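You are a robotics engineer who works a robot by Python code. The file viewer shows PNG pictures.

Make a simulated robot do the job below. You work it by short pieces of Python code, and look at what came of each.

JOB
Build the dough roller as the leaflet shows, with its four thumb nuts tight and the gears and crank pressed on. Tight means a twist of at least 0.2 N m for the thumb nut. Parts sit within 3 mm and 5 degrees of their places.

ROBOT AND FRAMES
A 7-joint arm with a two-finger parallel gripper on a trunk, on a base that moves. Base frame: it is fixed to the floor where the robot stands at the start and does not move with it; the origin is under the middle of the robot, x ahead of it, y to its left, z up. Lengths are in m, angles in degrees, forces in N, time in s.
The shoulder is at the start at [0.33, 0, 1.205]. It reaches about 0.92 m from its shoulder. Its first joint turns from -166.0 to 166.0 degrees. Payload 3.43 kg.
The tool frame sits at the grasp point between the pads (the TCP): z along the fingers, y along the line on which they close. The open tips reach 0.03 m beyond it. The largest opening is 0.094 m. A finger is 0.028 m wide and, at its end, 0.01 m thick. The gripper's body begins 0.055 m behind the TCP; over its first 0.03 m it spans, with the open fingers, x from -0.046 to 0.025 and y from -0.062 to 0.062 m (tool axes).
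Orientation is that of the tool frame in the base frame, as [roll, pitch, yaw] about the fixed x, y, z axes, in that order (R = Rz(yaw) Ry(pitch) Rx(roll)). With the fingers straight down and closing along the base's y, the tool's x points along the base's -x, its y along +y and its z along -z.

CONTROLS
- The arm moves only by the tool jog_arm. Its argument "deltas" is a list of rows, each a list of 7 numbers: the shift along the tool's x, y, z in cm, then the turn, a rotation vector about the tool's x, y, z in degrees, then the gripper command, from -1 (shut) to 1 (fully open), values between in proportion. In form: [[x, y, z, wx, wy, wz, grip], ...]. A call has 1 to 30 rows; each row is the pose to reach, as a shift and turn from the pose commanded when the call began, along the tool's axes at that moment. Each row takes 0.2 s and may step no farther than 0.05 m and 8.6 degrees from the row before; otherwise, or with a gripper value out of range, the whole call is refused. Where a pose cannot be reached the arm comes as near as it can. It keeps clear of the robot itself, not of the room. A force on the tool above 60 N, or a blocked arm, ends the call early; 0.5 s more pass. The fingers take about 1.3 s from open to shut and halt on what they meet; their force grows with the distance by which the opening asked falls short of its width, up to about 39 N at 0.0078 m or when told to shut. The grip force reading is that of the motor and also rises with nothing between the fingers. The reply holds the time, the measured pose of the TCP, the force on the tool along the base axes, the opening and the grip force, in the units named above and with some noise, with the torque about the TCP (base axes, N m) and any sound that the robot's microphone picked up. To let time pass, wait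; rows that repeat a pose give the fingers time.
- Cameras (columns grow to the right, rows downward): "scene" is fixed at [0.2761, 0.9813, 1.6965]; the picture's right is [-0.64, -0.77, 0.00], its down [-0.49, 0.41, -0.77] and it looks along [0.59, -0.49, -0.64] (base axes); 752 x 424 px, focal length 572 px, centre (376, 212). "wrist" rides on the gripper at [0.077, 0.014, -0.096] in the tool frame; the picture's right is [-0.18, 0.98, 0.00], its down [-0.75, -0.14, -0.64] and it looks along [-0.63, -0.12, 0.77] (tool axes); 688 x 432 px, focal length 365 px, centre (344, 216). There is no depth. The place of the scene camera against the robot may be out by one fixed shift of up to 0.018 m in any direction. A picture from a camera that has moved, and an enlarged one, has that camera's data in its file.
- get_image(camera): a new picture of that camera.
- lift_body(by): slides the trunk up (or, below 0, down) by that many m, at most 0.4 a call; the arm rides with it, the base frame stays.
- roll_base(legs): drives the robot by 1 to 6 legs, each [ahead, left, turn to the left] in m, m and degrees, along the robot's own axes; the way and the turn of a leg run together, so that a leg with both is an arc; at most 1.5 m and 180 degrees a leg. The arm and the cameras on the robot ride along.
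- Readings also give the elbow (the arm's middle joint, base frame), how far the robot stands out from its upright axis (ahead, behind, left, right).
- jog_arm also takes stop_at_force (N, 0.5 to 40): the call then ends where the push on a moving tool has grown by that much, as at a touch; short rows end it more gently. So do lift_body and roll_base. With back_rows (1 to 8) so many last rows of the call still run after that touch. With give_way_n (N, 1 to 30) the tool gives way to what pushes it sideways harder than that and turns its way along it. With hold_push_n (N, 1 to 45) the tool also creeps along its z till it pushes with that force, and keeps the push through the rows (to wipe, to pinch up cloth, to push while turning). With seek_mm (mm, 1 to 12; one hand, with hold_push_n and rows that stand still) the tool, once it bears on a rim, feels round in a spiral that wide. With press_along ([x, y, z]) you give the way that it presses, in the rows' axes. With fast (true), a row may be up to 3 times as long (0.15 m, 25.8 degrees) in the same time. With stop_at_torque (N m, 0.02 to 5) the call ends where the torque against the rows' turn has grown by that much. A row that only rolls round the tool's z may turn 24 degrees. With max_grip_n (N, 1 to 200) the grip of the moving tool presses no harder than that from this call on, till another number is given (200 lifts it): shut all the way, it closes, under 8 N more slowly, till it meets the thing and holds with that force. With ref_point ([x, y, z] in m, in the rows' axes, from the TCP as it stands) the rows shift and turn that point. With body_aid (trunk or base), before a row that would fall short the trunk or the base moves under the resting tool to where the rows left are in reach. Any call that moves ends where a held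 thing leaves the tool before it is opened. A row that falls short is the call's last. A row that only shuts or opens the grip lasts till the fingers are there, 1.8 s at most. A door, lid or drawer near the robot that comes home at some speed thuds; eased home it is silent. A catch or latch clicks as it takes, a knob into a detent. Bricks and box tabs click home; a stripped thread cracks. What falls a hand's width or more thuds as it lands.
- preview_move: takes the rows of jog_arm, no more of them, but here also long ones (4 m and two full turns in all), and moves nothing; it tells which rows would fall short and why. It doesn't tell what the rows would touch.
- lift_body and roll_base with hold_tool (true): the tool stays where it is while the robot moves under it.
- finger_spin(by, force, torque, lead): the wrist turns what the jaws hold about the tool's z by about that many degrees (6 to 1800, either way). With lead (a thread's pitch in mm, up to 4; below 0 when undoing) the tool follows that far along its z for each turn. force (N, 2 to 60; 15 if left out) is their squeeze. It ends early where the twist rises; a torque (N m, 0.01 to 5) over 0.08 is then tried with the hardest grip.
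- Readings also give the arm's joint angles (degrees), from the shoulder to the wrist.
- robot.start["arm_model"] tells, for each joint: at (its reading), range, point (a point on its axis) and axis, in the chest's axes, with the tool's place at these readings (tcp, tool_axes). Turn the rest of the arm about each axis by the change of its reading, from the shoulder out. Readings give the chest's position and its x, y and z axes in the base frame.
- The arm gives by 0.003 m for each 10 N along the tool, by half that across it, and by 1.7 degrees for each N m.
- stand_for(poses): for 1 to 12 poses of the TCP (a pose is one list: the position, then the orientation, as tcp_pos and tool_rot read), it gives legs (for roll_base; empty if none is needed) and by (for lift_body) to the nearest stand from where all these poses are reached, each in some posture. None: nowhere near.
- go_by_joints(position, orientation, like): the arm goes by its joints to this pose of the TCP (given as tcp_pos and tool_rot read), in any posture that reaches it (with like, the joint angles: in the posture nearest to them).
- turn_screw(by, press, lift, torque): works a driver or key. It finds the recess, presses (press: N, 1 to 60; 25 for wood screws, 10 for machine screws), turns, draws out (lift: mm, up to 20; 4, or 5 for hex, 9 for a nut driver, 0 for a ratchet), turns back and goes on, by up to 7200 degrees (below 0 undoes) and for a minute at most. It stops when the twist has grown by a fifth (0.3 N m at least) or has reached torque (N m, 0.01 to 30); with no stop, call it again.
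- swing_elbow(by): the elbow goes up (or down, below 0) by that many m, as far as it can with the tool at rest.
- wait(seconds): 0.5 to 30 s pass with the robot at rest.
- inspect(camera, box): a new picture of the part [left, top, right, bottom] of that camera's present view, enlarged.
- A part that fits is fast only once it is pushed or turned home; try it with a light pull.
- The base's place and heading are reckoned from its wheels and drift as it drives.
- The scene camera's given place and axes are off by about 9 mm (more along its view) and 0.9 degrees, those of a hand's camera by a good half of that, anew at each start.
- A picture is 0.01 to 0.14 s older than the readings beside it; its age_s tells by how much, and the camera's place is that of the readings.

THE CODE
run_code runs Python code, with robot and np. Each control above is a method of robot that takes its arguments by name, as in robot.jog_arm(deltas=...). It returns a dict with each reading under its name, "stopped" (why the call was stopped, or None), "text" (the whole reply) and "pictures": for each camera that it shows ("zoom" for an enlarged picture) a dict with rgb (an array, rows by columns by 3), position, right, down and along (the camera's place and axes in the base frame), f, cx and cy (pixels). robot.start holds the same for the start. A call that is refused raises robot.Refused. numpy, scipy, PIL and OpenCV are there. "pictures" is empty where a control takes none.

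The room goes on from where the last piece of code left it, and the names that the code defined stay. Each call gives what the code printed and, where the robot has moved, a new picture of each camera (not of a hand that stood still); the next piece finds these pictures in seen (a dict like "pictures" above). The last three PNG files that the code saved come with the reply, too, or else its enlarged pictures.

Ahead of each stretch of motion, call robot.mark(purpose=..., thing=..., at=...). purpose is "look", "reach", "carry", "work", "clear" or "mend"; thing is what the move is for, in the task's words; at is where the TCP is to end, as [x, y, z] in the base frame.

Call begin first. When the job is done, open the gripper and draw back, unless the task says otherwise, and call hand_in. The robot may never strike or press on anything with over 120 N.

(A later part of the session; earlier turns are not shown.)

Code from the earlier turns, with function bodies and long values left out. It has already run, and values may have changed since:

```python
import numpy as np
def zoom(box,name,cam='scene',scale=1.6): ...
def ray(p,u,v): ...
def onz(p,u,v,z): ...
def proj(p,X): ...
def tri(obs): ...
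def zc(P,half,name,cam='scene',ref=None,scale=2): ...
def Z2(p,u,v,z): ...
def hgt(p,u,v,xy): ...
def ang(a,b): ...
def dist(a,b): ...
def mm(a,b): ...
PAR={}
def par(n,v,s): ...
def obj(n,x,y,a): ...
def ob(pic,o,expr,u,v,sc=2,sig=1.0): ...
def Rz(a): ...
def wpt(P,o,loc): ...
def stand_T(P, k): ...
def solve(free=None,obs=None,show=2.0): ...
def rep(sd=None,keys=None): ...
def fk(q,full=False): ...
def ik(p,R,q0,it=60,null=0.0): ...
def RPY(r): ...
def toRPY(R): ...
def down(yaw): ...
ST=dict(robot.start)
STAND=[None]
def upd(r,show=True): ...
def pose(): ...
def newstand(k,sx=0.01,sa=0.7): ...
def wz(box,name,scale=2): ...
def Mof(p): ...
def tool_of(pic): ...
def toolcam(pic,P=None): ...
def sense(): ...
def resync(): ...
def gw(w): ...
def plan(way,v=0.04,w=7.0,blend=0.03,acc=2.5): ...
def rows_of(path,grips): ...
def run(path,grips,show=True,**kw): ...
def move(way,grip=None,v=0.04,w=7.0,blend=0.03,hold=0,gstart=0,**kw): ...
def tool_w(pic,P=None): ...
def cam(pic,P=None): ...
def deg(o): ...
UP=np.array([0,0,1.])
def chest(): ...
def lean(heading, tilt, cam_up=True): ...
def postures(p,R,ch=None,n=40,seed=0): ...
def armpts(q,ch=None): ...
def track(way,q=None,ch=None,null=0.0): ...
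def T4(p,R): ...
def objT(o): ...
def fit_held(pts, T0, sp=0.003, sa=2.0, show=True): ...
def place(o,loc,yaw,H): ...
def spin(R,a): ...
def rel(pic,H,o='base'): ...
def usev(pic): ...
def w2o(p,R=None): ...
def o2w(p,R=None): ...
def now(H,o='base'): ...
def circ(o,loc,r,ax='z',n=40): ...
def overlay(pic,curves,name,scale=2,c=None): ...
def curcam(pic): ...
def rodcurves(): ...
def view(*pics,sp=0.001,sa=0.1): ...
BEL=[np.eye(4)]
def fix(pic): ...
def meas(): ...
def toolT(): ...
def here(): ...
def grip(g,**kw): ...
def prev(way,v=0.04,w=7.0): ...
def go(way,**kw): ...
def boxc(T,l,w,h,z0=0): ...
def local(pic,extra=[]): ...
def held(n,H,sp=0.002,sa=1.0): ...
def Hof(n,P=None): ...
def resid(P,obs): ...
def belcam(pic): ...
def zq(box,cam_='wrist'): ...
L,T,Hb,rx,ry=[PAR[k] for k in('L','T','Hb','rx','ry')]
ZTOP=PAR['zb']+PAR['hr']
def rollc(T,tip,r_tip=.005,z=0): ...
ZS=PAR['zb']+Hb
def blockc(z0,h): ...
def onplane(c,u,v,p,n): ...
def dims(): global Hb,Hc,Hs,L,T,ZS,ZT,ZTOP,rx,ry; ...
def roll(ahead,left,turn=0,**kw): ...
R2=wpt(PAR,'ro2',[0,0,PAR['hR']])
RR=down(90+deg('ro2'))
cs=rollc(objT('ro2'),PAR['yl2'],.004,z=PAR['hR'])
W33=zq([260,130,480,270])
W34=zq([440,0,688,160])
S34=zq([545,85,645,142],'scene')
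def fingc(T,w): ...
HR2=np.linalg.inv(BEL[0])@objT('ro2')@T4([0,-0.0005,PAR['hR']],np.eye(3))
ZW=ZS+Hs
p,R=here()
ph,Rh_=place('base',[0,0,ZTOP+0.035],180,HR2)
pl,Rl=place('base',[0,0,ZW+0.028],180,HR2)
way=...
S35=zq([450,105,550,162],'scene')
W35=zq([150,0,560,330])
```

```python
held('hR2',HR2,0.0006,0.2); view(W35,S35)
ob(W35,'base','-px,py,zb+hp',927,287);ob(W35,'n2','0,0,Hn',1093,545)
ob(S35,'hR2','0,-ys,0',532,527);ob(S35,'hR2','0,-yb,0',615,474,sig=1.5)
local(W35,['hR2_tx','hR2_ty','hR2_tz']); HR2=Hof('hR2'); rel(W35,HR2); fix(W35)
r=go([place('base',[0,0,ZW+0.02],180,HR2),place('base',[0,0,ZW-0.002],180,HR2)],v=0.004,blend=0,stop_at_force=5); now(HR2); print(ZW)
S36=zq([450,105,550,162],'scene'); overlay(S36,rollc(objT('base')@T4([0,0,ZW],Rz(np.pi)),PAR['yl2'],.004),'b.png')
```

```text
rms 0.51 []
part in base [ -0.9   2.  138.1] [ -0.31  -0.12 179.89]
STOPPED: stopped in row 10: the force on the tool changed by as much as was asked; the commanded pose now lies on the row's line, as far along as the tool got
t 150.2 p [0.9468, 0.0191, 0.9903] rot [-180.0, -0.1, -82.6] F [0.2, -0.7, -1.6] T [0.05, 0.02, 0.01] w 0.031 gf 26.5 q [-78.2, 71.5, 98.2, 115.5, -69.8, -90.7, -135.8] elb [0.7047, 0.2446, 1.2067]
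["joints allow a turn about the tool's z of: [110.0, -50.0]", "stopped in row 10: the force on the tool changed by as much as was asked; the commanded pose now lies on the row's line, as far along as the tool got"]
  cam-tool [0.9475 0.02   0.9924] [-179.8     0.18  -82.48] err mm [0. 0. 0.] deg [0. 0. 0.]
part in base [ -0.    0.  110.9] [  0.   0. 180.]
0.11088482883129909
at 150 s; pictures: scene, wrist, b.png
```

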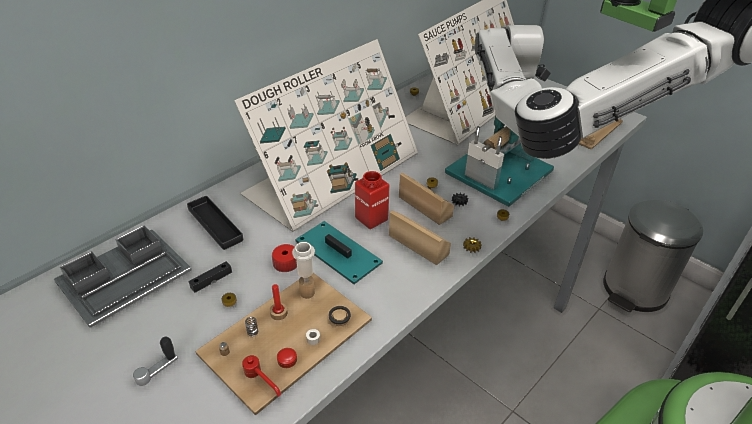

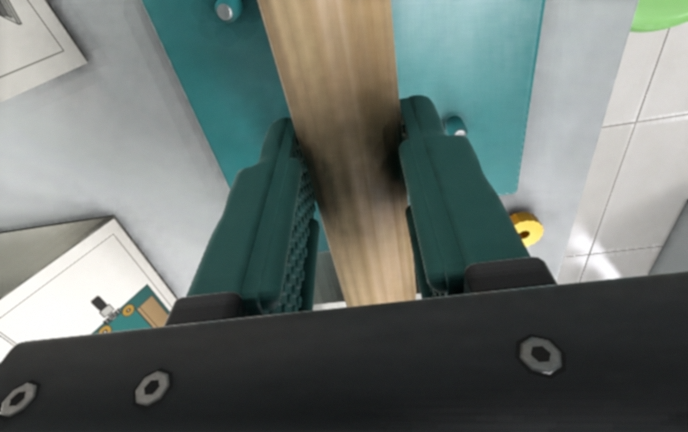

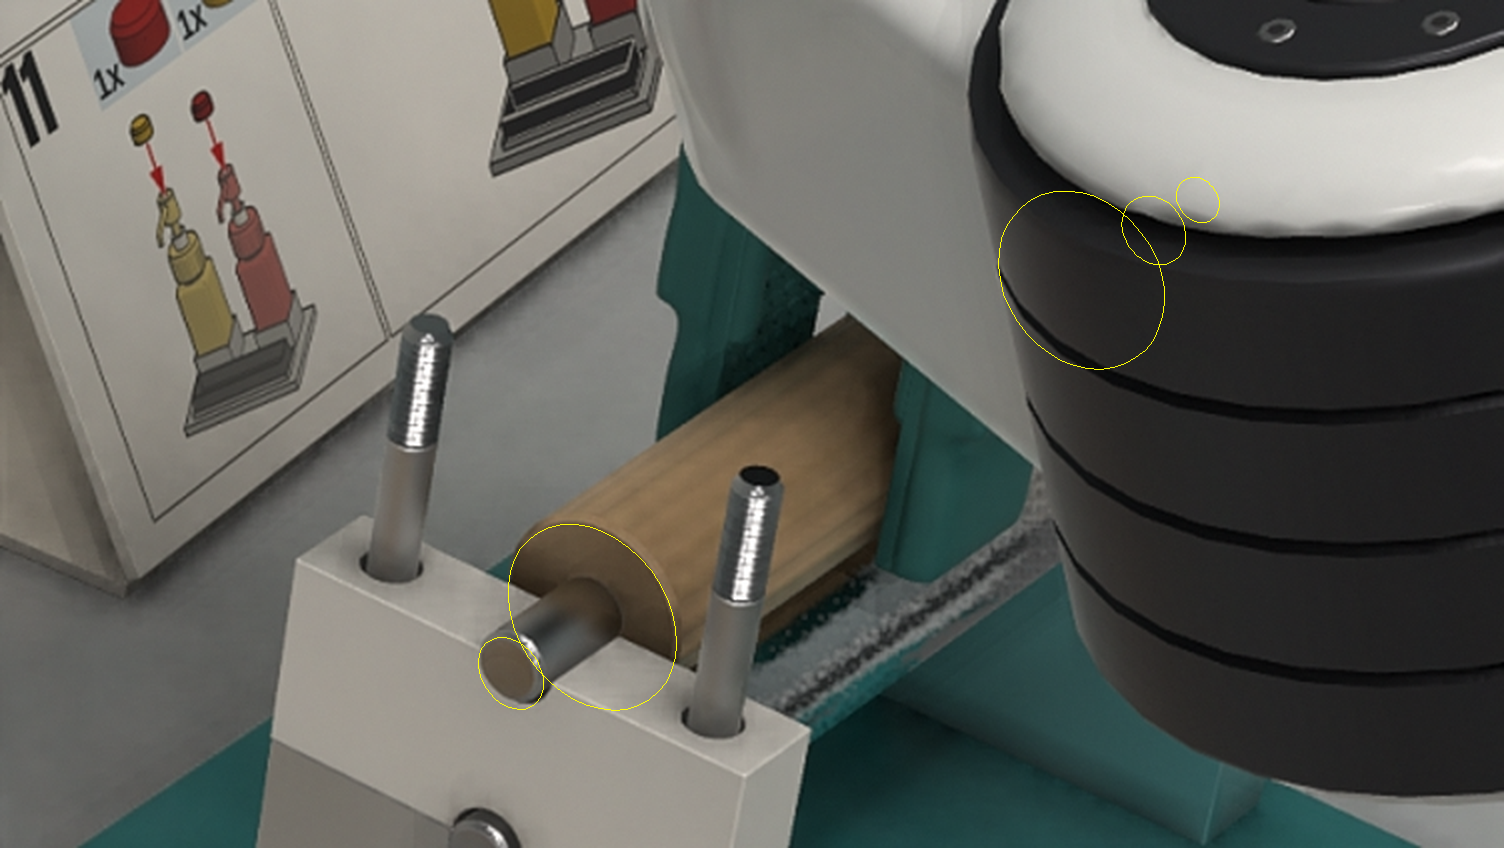

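```python
robot.mark(purpose='clear',thing='wooden roller',at=list(here()[0]+0.09*UP))
r=grip(gw(0.05))
C1=wpt(PAR,'cap1',[0,0,Hc]); RC=down(90+deg('cap1'))
p,R=here()
way=[(p+[0,0,0.095],R),(np.array([0.99,-0.10,1.085]),down(220)),(np.array([1.04,-0.23,1.05]),down(165)),(C1+[0,0,0.075]+0.012*RC[:,0],RC)]
robot.mark(purpose='reach',thing='first cap',at=list(C1+0.015*UP))
r=go(way,v=0.03,w=7.5,hold=2,grip=1.0,gstart=0.3)
W37=wz([160,0,560,250],'a.png')
```

```text
t 151.0 p [0.9465, 0.0181, 0.9908] rot [-180.0, -0.1, -82.6] F [0.4, -0.3, -0.5] T [0.0, 0.01, 0.01] w 0.0503 gf 0.2 q [-78.1, 71.4, 98.3, 115.6, -69.8, -90.7, -135.9] elb [0.7091, 0.2452, 1.2059]
['mean force: [0.21, 0.34, -0.41]', "joints allow a turn about the tool's z of: [110.0, -50.0]"]
  cam-tool [0.9472 0.0176 0.9914] [-179.91    0.02  -82.57] err mm [-0.3 -2.1  0.1] deg [-0.02 -0.12 -0.04]
t 156.3 p [1.0649, -0.2781, 0.9604] rot [-179.7, 0.2, 144.3] F [0.8, 0.2, -0.3] T [0.0, -0.01, -0.01] w 0.0943 gf 0.0 q [-24.2, 74.0, 96.8, 84.7, -74.6, -81.8, -26.7] elb [0.9388, 0.023, 1.2218]
['mean force: [0.09, 0.48, -0.17]', "joints allow a turn about the tool's z of: [200.0, -150.0]"]
  cam-tool [ 1.0652 -0.2791  0.9609] [-179.7     0.28  144.4 ] err mm [ 3.2 -2.2  4.4] deg [-0.46 -0.09  0.29]
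at 156 s; pictures: scene, wrist, a.png
```

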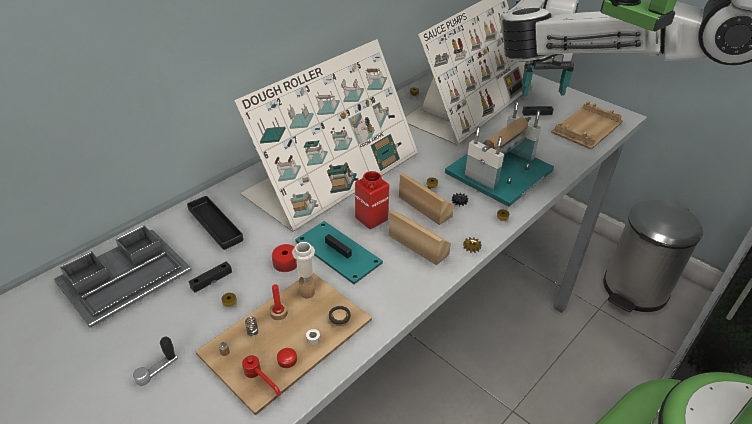

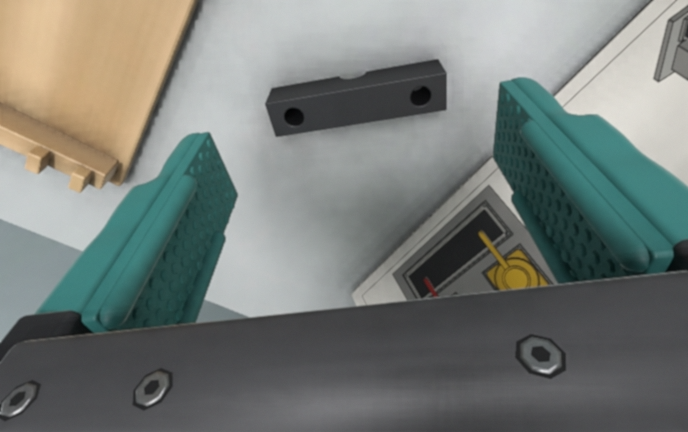

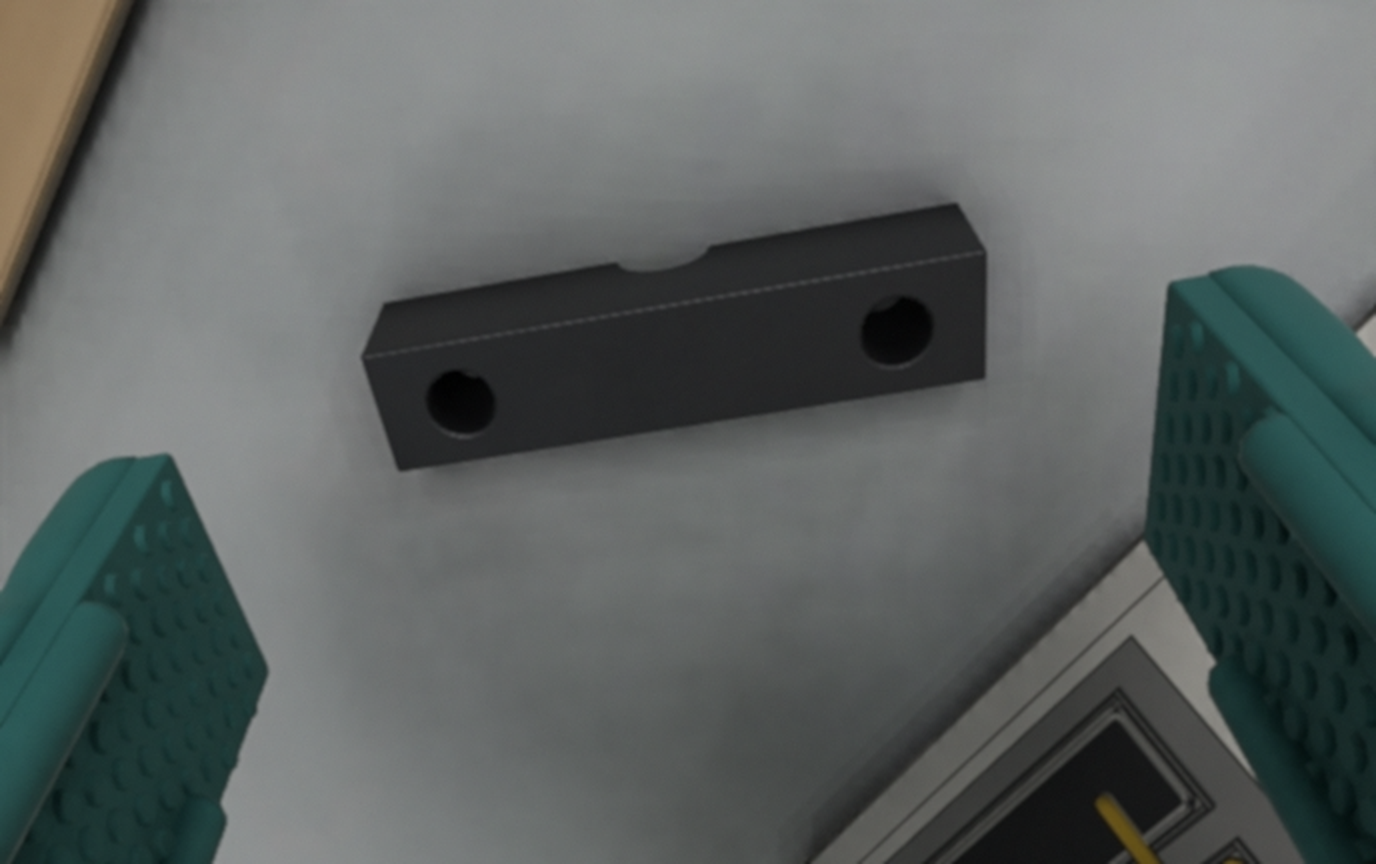

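```python
view(W37)
for e,q in [('-rx,0,Hc',(461,403)),('rx,0,Hc',(897,332)),('-L/2,T/2,Hc',(361,358)),('L/2,T/2,Hc',(987,251)),('-L/2,-T/2,Hc',(399,471)),('L/2,-T/2,Hc',(986,378)),('L/2,T/2,0',(958,203)),('-L/2,T/2,0',(384,303))]: ob(W37,'cap1',e,*q)
local(W37); print(T4(*tool_w(W37))[:3,3]-BEL[0][:3,3]); fix(W37)
r=go([(C1+[0,0,0.05],RC),(C1+[0,0,0.03-0.014],RC)],v=0.007,blend=0.008,hold=1)
r=grip(-1,max_grip_n=20)
W38=wz([160,40,560,290],'a.png')
```

```text
rms 0.31 []
[ 0.0033 -0.0024  0.0043]
t 159.0 p [1.0691, -0.2827, 0.8959] rot [179.8, 0.0, 143.8] F [0.3, 0.1, 0.2] T [-0.01, -0.01, -0.03] w 0.0943 gf 0.0 q [-21.7, 68.8, 99.8, 77.2, -70.8, -76.5, -23.4] elb [0.9345, 0.005, 1.1888]
["joints allow a turn about the tool's z of: [190.0, -180.0]"]
  cam-tool [ 1.0708 -0.2826  0.8949] [179.81   0.28 143.94] err mm [-0.9  1.2 -2.6] deg [-0.05 -0.33 -0.16]
t 160.2 p [1.0692, -0.2823, 0.896] rot [179.9, 0.0, 143.8] F [-0.2, -0.4, -0.3] T [0.01, -0.05, -0.03] w 0.0834 gf 19.0 q [-21.8, 68.8, 99.7, 77.2, -70.8, -76.5, -23.3] elb [0.932, 0.0046, 1.1884]
['mean force: [0.12, -0.04, -0.01]', "joints allow a turn about the tool's z of: [190.0, -180.0]"]
  cam-tool [ 1.0708 -0.2822  0.895 ] [179.83   0.24 143.93] err mm [-0.9  1.6 -2.6] deg [-0.04 -0.3  -0.18]
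at 160 s; pictures: scene, wrist, a.png
```

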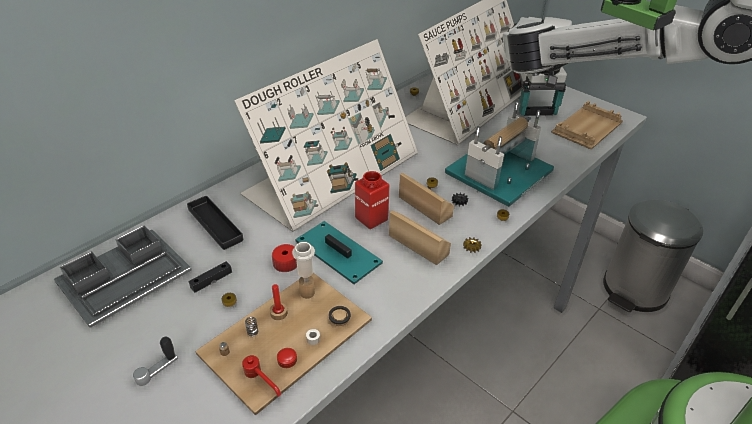

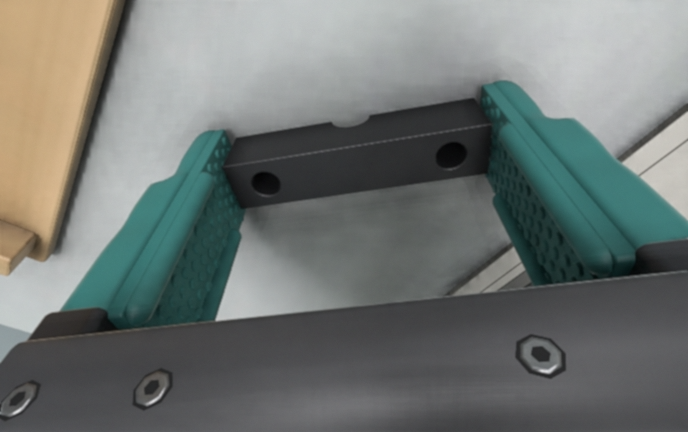

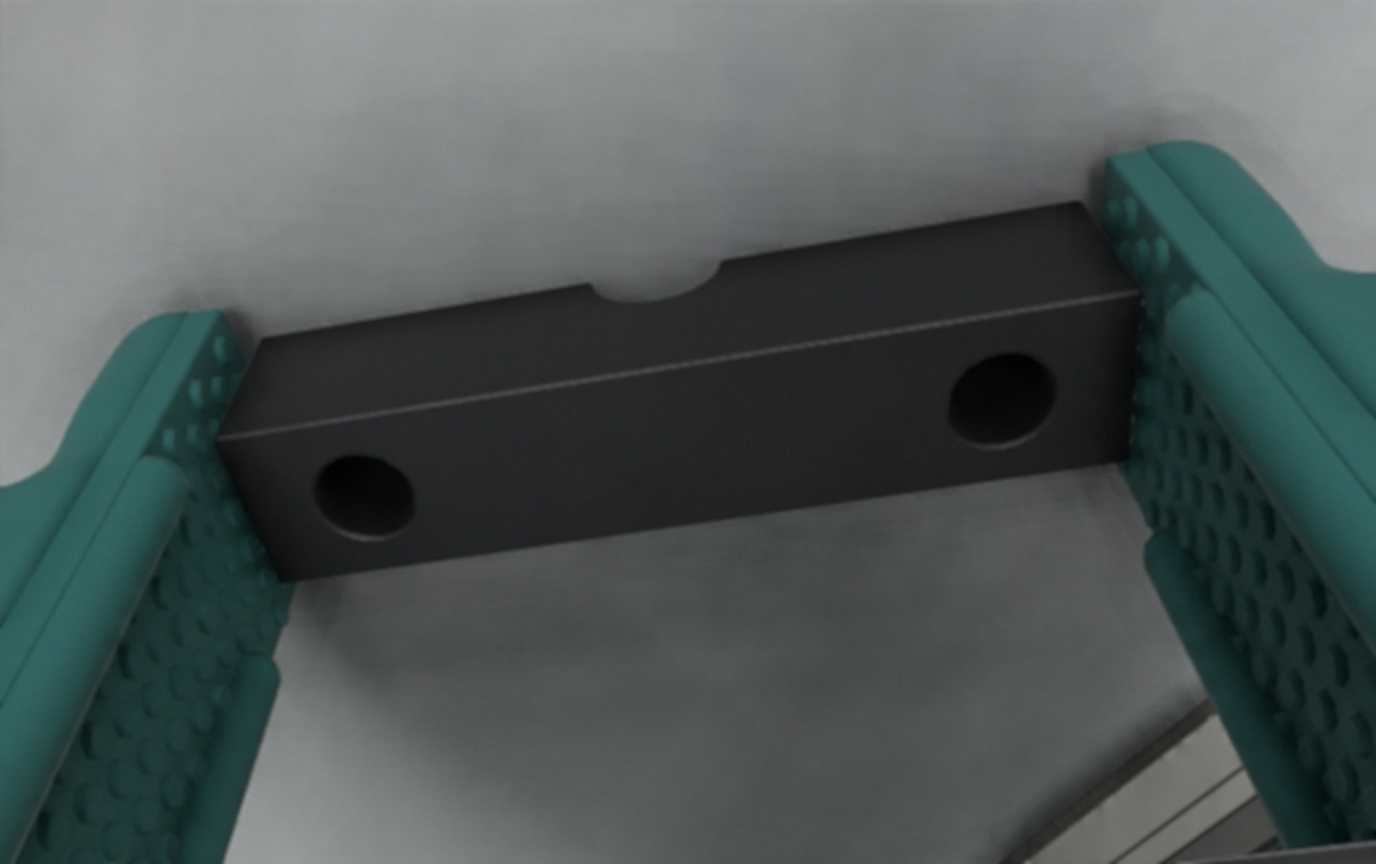

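```python
H0=np.linalg.inv(BEL[0])@objT('cap1')
HC=fit_held([(W38,[-rx,0,Hc],364,497),(W38,[rx,0,Hc],1002,400),(W38,[-L/2,T/2,Hc],219,439),(W38,[L/2,T/2,Hc],1142,291),(W38,[-L/2,-T/2,Hc],283,582),(W38,[L/2,T/2,0],1081,201),(W38,[-L/2,T/2,0],262,339)],H0,sa=0.4)
p,R=here()
ph,Rh_=place('base',[0,-ry,ZTOP+0.022],0,HC)
way=[(p+[0,0,0.08],R),(np.array([1.03,-0.2,1.07]),down(120)),(ph+[0.005,-0.02,0.012],Rh_),(ph,Rh_)]
robot.mark(purpose='carry',thing='first cap',at=list(place('base',[0,-ry,ZW],0,HC)[0]))
r=go(way,v=0.03,blend=0.02,hold=2)
W39=zq([210,20,500,220]); overlay(W39,rodcurves(),'a.png',c=belcam(W39))
```

```text
held: shift mm [-0.7  0.1 -1.4] deg [0.05 0.25 0.03] res [ 0.9 -0.2  0.   0.1 -1.4 -0.3 -0.1 -0.1  0.1  0.5 -0.2  0.1  0.8 -0.1]
t 163.8 p [0.9556, -0.0574, 1.0724] rot [179.8, 0.1, 97.6] F [-0.5, -0.1, -0.4] T [0.06, -0.02, 0.0] w 0.0834 gf 18.9 q [-65.0, 82.7, 92.8, 120.1, -82.0, -91.0, 27.4] elb [0.7917, 0.2282, 1.2761]
['mean force: [-0.29, -0.11, -0.31]', "joints allow a turn about the tool's z of: [20.0, -200.0]"]
  cam-tool [ 0.9554 -0.0572  1.0728] [179.75   0.27  97.56] err mm [-2.   1.2 -0.7] deg [-0.02 -0.21  0.06]
at 164 s; pictures: scene, wrist, a.png
```

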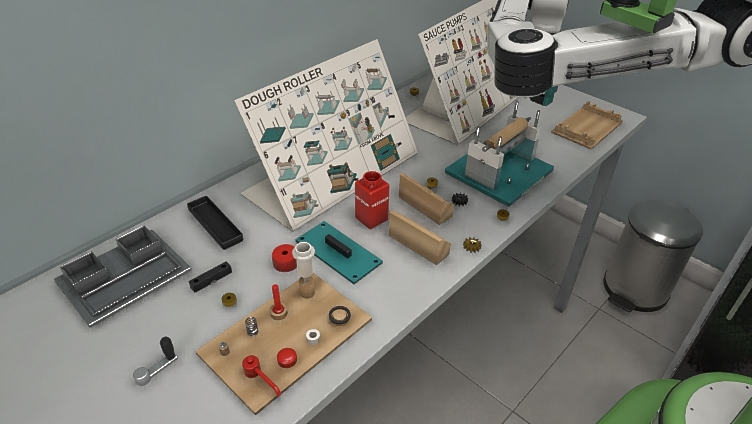

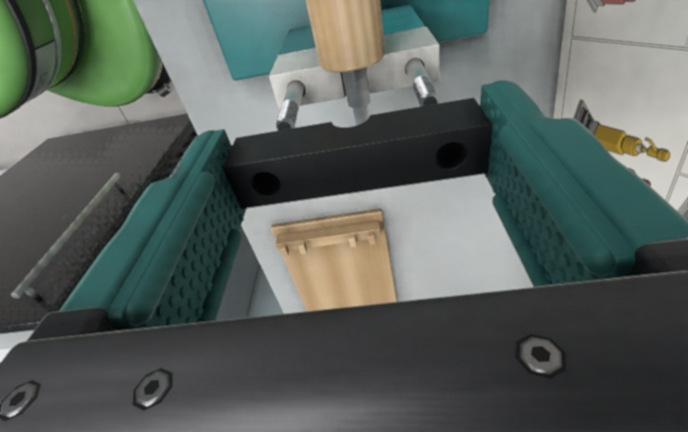

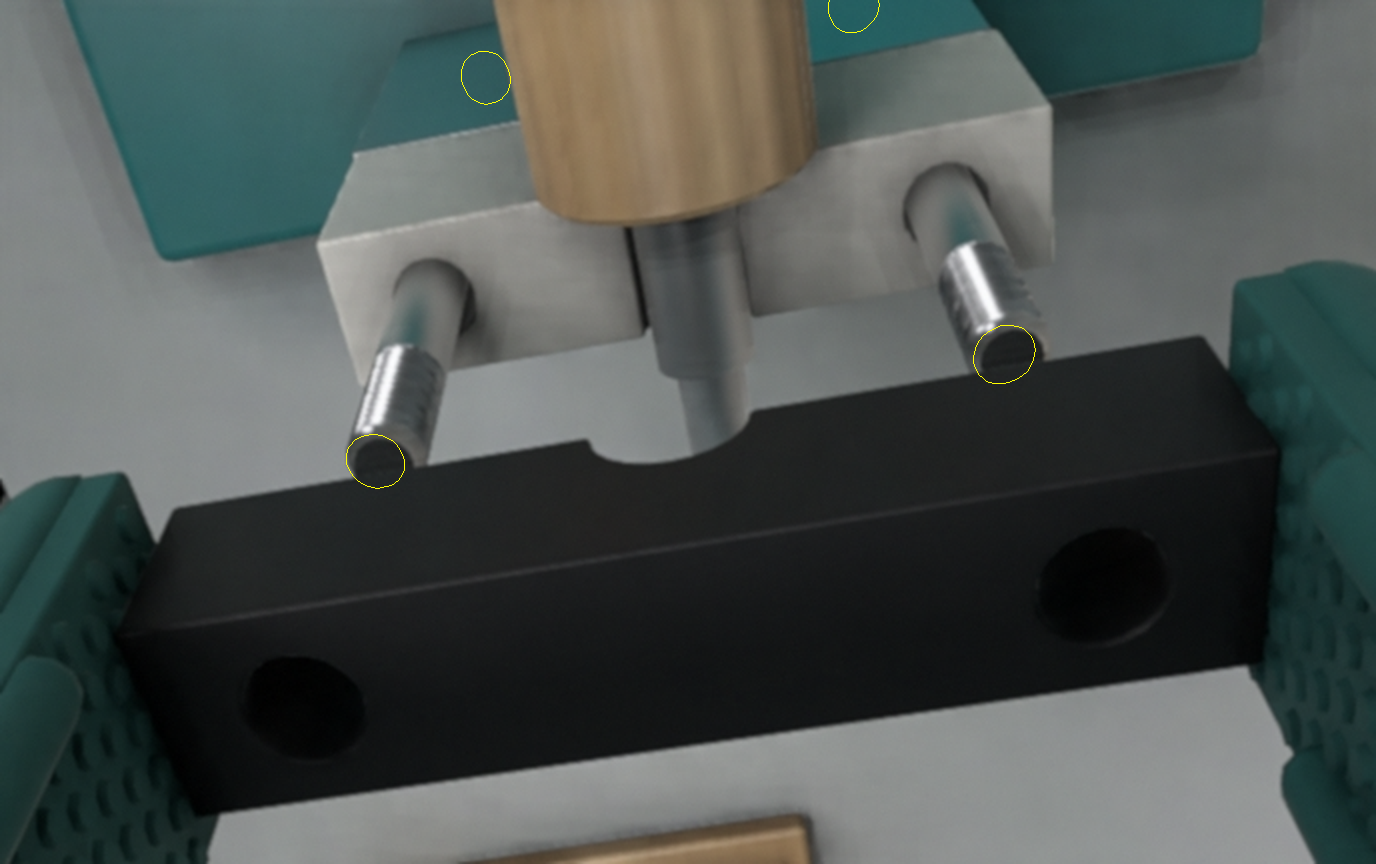

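```python
view(W39); ob(W39,'base','-rx,-ry,zb+hr',379,461);ob(W39,'base','rx,-ry,zb+hr',1007,354)
local(W39); rel(W39,HC); fix(W39)
r=go([place('base',[0,-ry,ZTOP+0.008],0,HC),place('base',[0,-ry,ZW-0.0015],0,HC)],v=0.005,blend=0,stop_at_force=13); now(HC)
W40=zq([160,40,560,290]); overlay(W40,rodcurves()+boxc(objT('base')@T4([0,-ry,ZW],np.eye(3)),L,T,Hc),'a.png',c=belcam(W40))
```

```text
rms 0.32 []
part in base [ -0.4 -79.8 177.8] [-0.04 -0.22  0.04]
STOPPED: stopped in row 12: the force on the tool changed by as much as was asked; the commanded pose now lies on the row's line, as far along as the tool got
t 166.7 p [0.9575, -0.0587, 1.0298] rot [-179.9, -0.2, 97.4] F [-0.2, -0.4, -0.3] T [0.03, -0.02, -0.01] w 0.0834 gf 18.6 q [-64.8, 79.1, 97.2, 118.4, -77.0, -89.2, 28.2] elb [0.7893, 0.2252, 1.2515]
["joints allow a turn about the tool's z of: [50.0, -210.0]", "stopped in row 12: the force on the tool changed by as much as was asked; the commanded pose now lies on the row's line, as far along as the tool got"]
  cam-tool [ 0.9588 -0.0596  1.0307] [-179.87   -0.06   97.62] err mm [0. 0. 0.] deg [0. 0. 0.]
part in base [ -0.  -80.1 135.2] [-0.  0. -0.]
at 167 s; pictures: scene, wrist, a.png
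```

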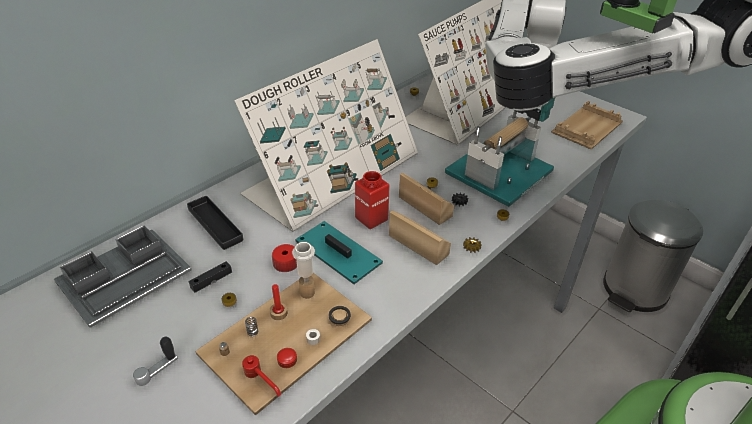

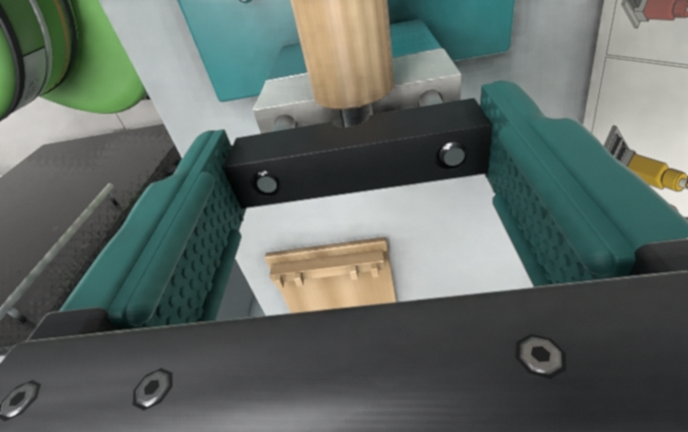

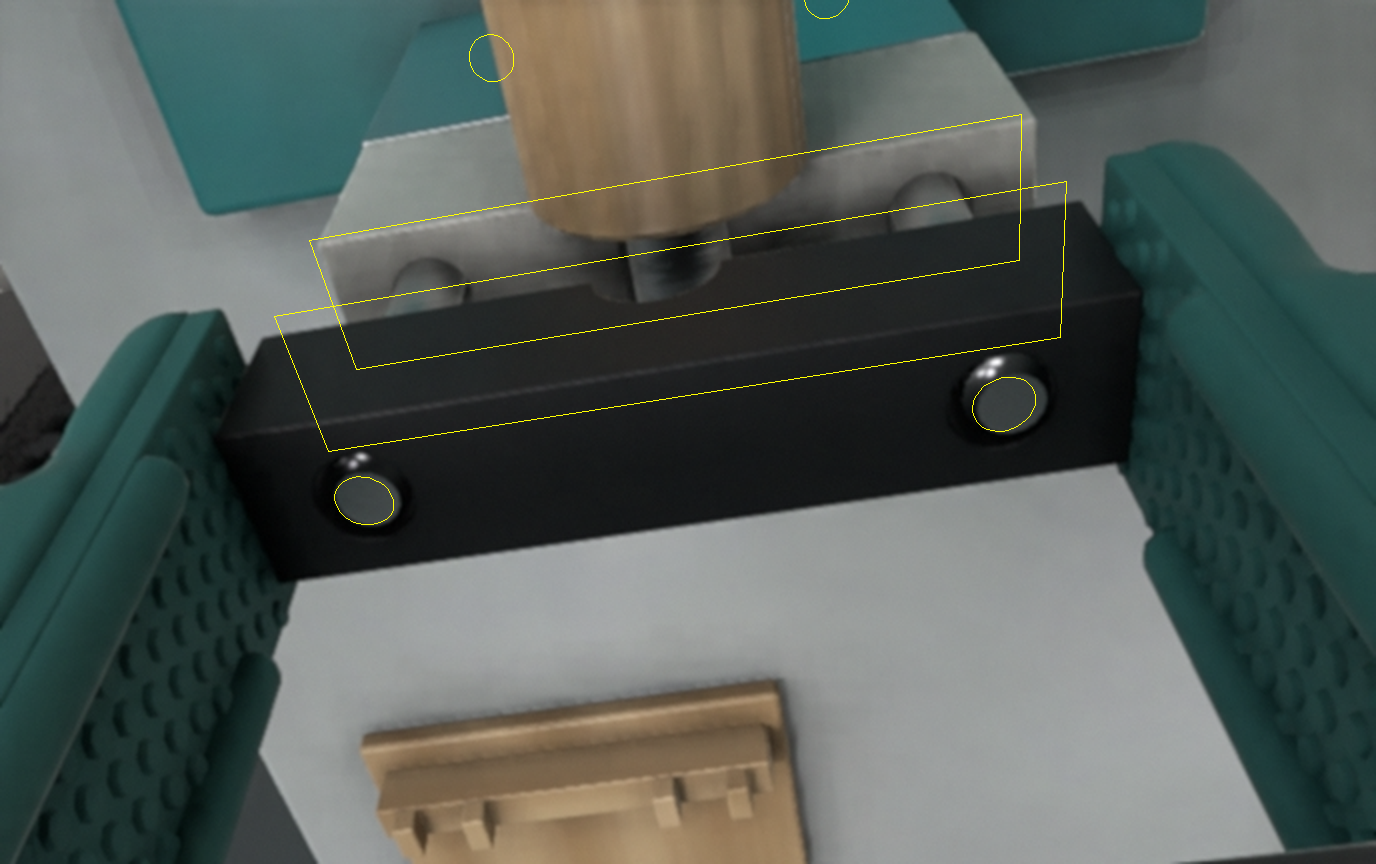

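```python
BEL[0][:3,3]+=Rz(PAR['base_a'])@np.array([-0.0003,0,0])
r=go([place('base',[0,-ry,0.135],0,HC),place('base',[0,-ry,ZW-0.0015],0,HC)],v=0.005,blend=0,stop_at_force=13); now(HC)
W40=zq([160,40,560,290]); overlay(W40,rodcurves()+boxc(objT('base')@T4([0,-ry,ZW],np.eye(3)),L,T,Hc),'a.png',c=belcam(W40))
```

```text
t 168.5 p [0.9566, -0.0558, 1.0069] rot [180.0, -0.1, 97.5] F [-0.9, 0.1, 6.2] T [-0.07, -0.15, -0.04] w 0.0834 gf 18.5 q [-65.3, 77.1, 99.6, 117.4, -74.1, -87.6, 29.0] elb [0.7826, 0.2216, 1.2338]
["joints allow a turn about the tool's z of: [70.0, -210.0]"]
  cam-tool [ 0.9569 -0.0571  1.0079] [179.99   0.    97.57] err mm [0.9 0.3 3.5] deg [0.22 0.05 0.05]
part in base [ -0.  -80.1 109.4] [-0.  0.  0.]
at 169 s; pictures: scene, wrist, a.png
```

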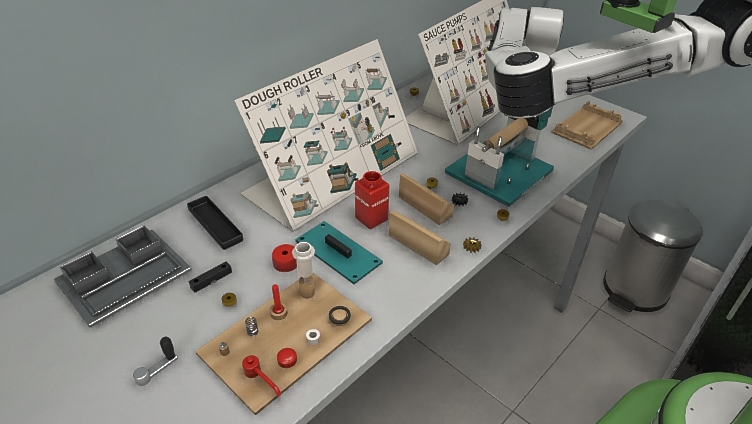

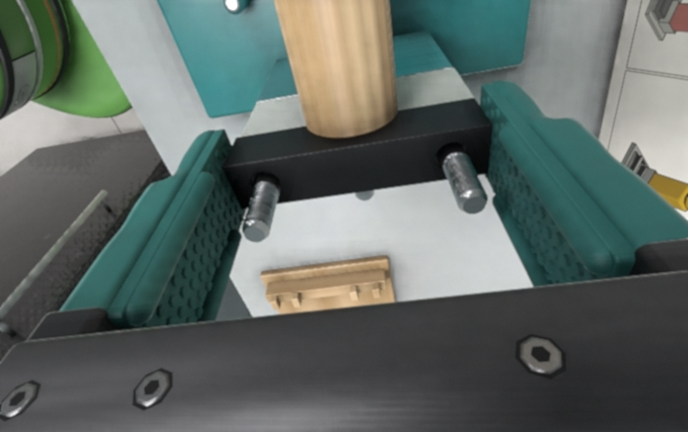

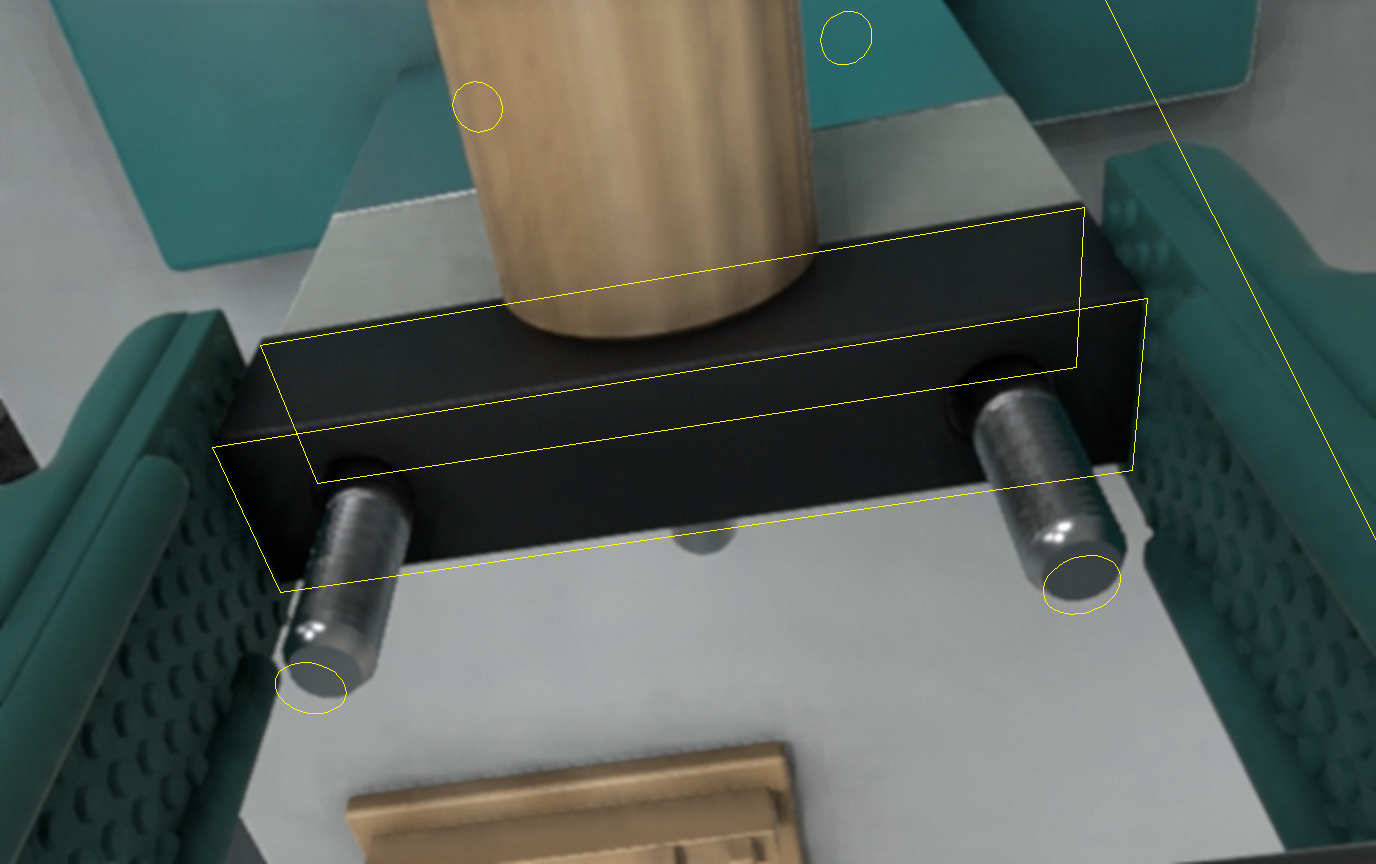

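```python
robot.mark(purpose='clear',thing='first cap',at=list(here()[0]+0.1*UP))
r=grip(1.0)
p,R=here()
r=go([(p+[0,0,0.05],R),(p+[0.01,0.05,0.10],down(140))],v=0.025,blend=0.02)
S41=zq([470,100,570,157],'scene'); overlay(S41,boxc(objT('base')@T4([0,-ry,ZW],np.eye(3)),L,T,Hc),'b.png')
C2=wpt(PAR,'cap2',[0,0,Hc]); RC=down(270+deg('cap2'))
robot.mark(purpose='reach',thing='second cap',at=list(C2+0.016*UP))
r=roll(0.02,0.43)
way=[(np.array([1.03,0.62,1.08]),down(170)),(C2+[0,0,0.075]+0.012*RC[:,0],RC)]
r=go(way,v=0.035,w=7.5,hold=2)
W41=wz([160,0,560,250],'a.png')
```

```text
t 169.7 p [0.957, -0.0555, 1.0065] rot [180.0, 0.0, 97.5] F [0.2, -0.7, -0.3] T [-0.02, 0.02, 0.04] w 0.0941 gf 0.1 q [-65.4, 77.0, 99.6, 117.4, -74.1, -87.6, 29.1] elb [0.7826, 0.2216, 1.2338]
['mean force: [-0.44, 0.19, 0.3]', "joints allow a turn about the tool's z of: [70.0, -210.0]"]
  cam-tool [ 0.9572 -0.057   1.0075] [179.98   0.08  97.57] err mm [1.2 0.5 3.1] deg [0.15 0.04 0.05]
t 172.2 p [0.9664, -0.0077, 1.1022] rot [-179.8, -0.3, 140.2] F [0.1, 0.5, 0.2] T [-0.03, 0.04, -0.02] w 0.0941 gf 0.0 q [-70.4, 80.7, 86.5, 116.7, -83.4, -97.5, -5.7] elb [0.7559, 0.2442, 1.2752]
["joints allow a turn about the tool's z of: [30.0, -170.0]"]
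  cam-tool [ 0.9669 -0.0087  1.1041] [-179.84   -0.08  140.29] err mm [ 1.3 -1.3 -0.3] deg [-0.1   0.14 -0.15]
t 175.2 p [0.9863, 0.4179, 1.1031] rot [-179.7, -0.4, 139.8] F [0.1, -0.5, 0.6] T [-0.01, 0.0, 0.06] w 0.0941 gf 0.2 q [-70.4, 80.8, 86.5, 116.7, -83.5, -97.5, -5.6] elb [0.7806, 0.6699, 1.2699]
chest [0.622, 0.3368, 1.3284] [0.2895, 0.3385, 0.0] [0.793, 0.45, 0.41, 0.293]
t 178.3 p [1.0454, 0.7437, 0.9559] rot [-179.9, 0.0, -177.1] F [-0.6, 0.5, 0.1] T [0.01, 0.02, 0.0] w 0.0941 gf 0.1 q [-78.9, 72.3, 88.9, 60.8, -74.1, -82.4, 14.3] elb [0.7272, 0.6768, 1.212]
['mean force: [-0.6, 0.1, -0.45]', "joints allow a turn about the tool's z of: [160.0, -190.0]"]
  cam-tool [1.0452 0.7443 0.9566] [-179.73    0.04 -177.06] err mm [0.1 1.4 0.9] deg [-0.27 -0.05 -0.09]
at 178 s; pictures: scene, wrist, b.png, a.png
```

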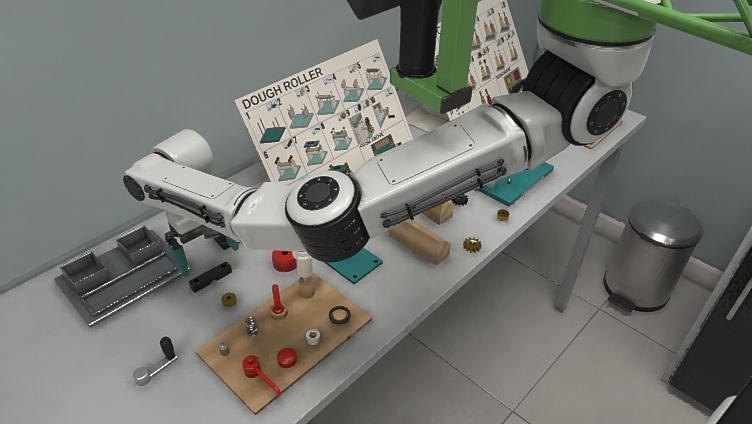

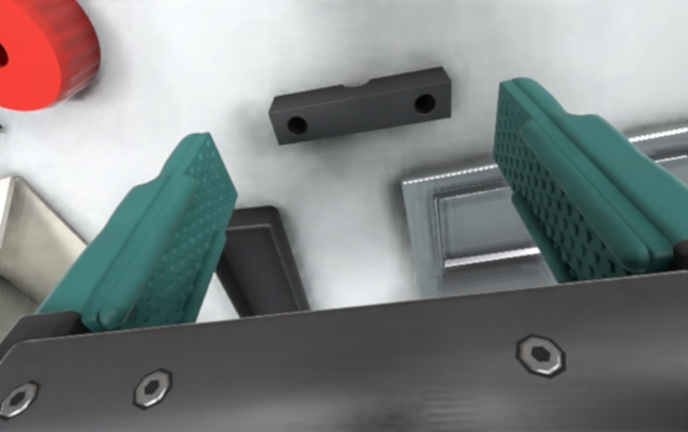

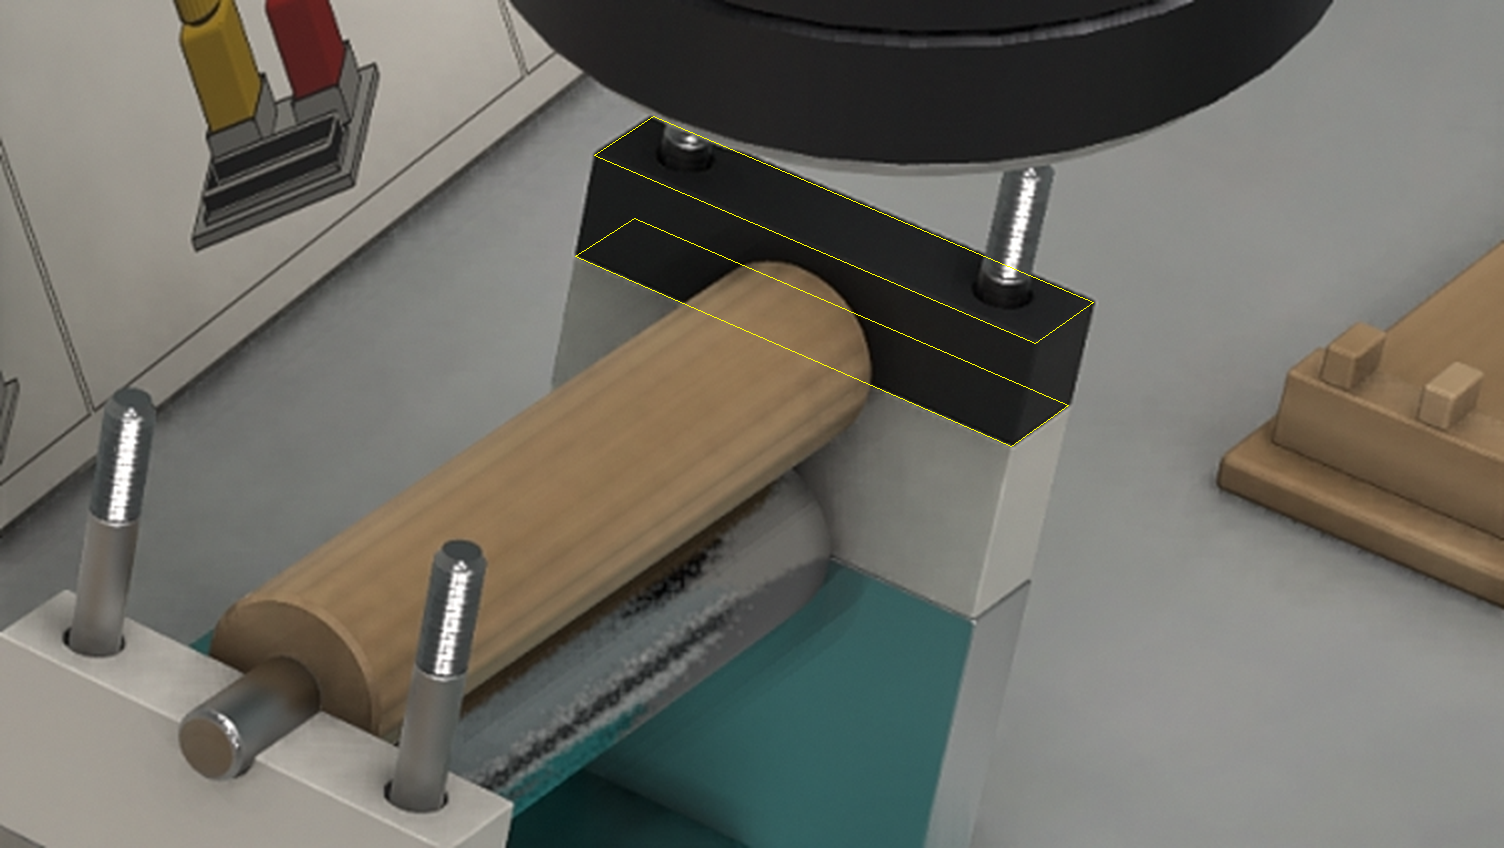

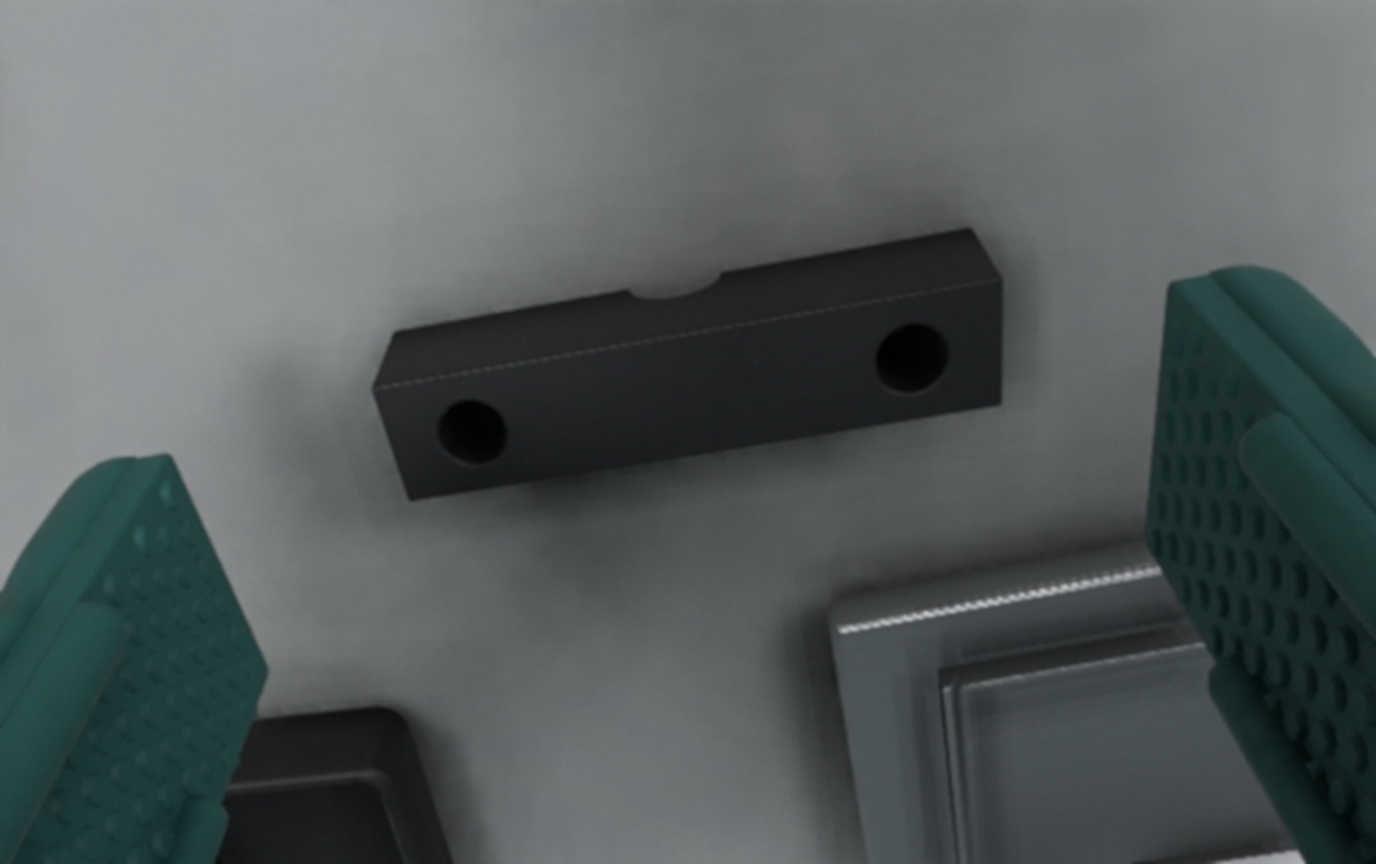

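```python
view(W41)
for e,q in [('rx,0,Hc',(473,432)),('-rx,0,Hc',(912,358)),('L/2,-T/2,Hc',(372,389)),('-L/2,-T/2,Hc',(1003,278)),('L/2,T/2,Hc',(410,501)),('-L/2,T/2,Hc',(1002,404)),('-L/2,-T/2,0',(972,228)),('L/2,-T/2,0',(394,331))]: ob(W41,'cap2',e,*q)
def stn(): return ['st%s_%s'%(STAND[0],a) for a in 'xya']
local(W41,stn()); rep(keys=['st']); print(T4(*tool_w(W41))[:3,3]-BEL[0][:3,3]); fix(W41)
r=go([(C2+[0,0,0.05],RC),(C2+[0,0,0.03-0.014],RC)],v=0.007,blend=0.008,hold=1)
r=grip(-1,max_grip_n=20)
W42=wz([160,40,560,290],'a.png')
```

```text
rms 0.34 []
{'st2_x': -1.1, 'st2_y': -2.1, 'st2_a': np.float64(-0.24), 'st3_x': 0.1, 'st3_y': -1.4, 'st3_a': np.float64(-0.44), 'st4_x': 1.7, 'st4_y': -4.1, 'st4_a': np.float64(-0.44)}
[ 0.0018 -0.0013  0.0005]
t 180.8 p [1.0557, 0.7445, 0.8958] rot [179.5, -0.2, -177.1] F [-0.1, 0.0, -0.1] T [-0.02, -0.01, 0.04] w 0.0941 gf 0.1 q [-74.7, 67.6, 88.8, 51.9, -70.8, -77.2, 17.8] elb [0.7469, 0.6567, 1.189]
["joints allow a turn about the tool's z of: [150.0, -190.0]"]
  cam-tool [1.0574 0.745  0.8973] [ 179.55   -0.06 -177.09] err mm [ 2.1 -1.2  0.2] deg [ 0.45  0.07 -0.13]
t 182.0 p [1.0555, 0.7442, 0.8958] rot [179.5, -0.2, -176.8] F [-0.8, -0.2, 0.8] T [0.01, -0.02, -0.01] w 0.0832 gf 18.4 q [-74.7, 67.5, 88.8, 52.0, -70.7, -77.3, 17.5] elb [0.7469, 0.6567, 1.189]
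['mean force: [0.31, 0.32, 0.16]', "joints allow a turn about the tool's z of: [150.0, -190.0]"]
  cam-tool [1.0565 0.7448 0.8964] [ 179.5    -0.02 -176.9 ] err mm [ 1.1 -1.4 -0.8] deg [0.5  0.04 0.07]
at 182 s; pictures: scene, wrist, a.png
```

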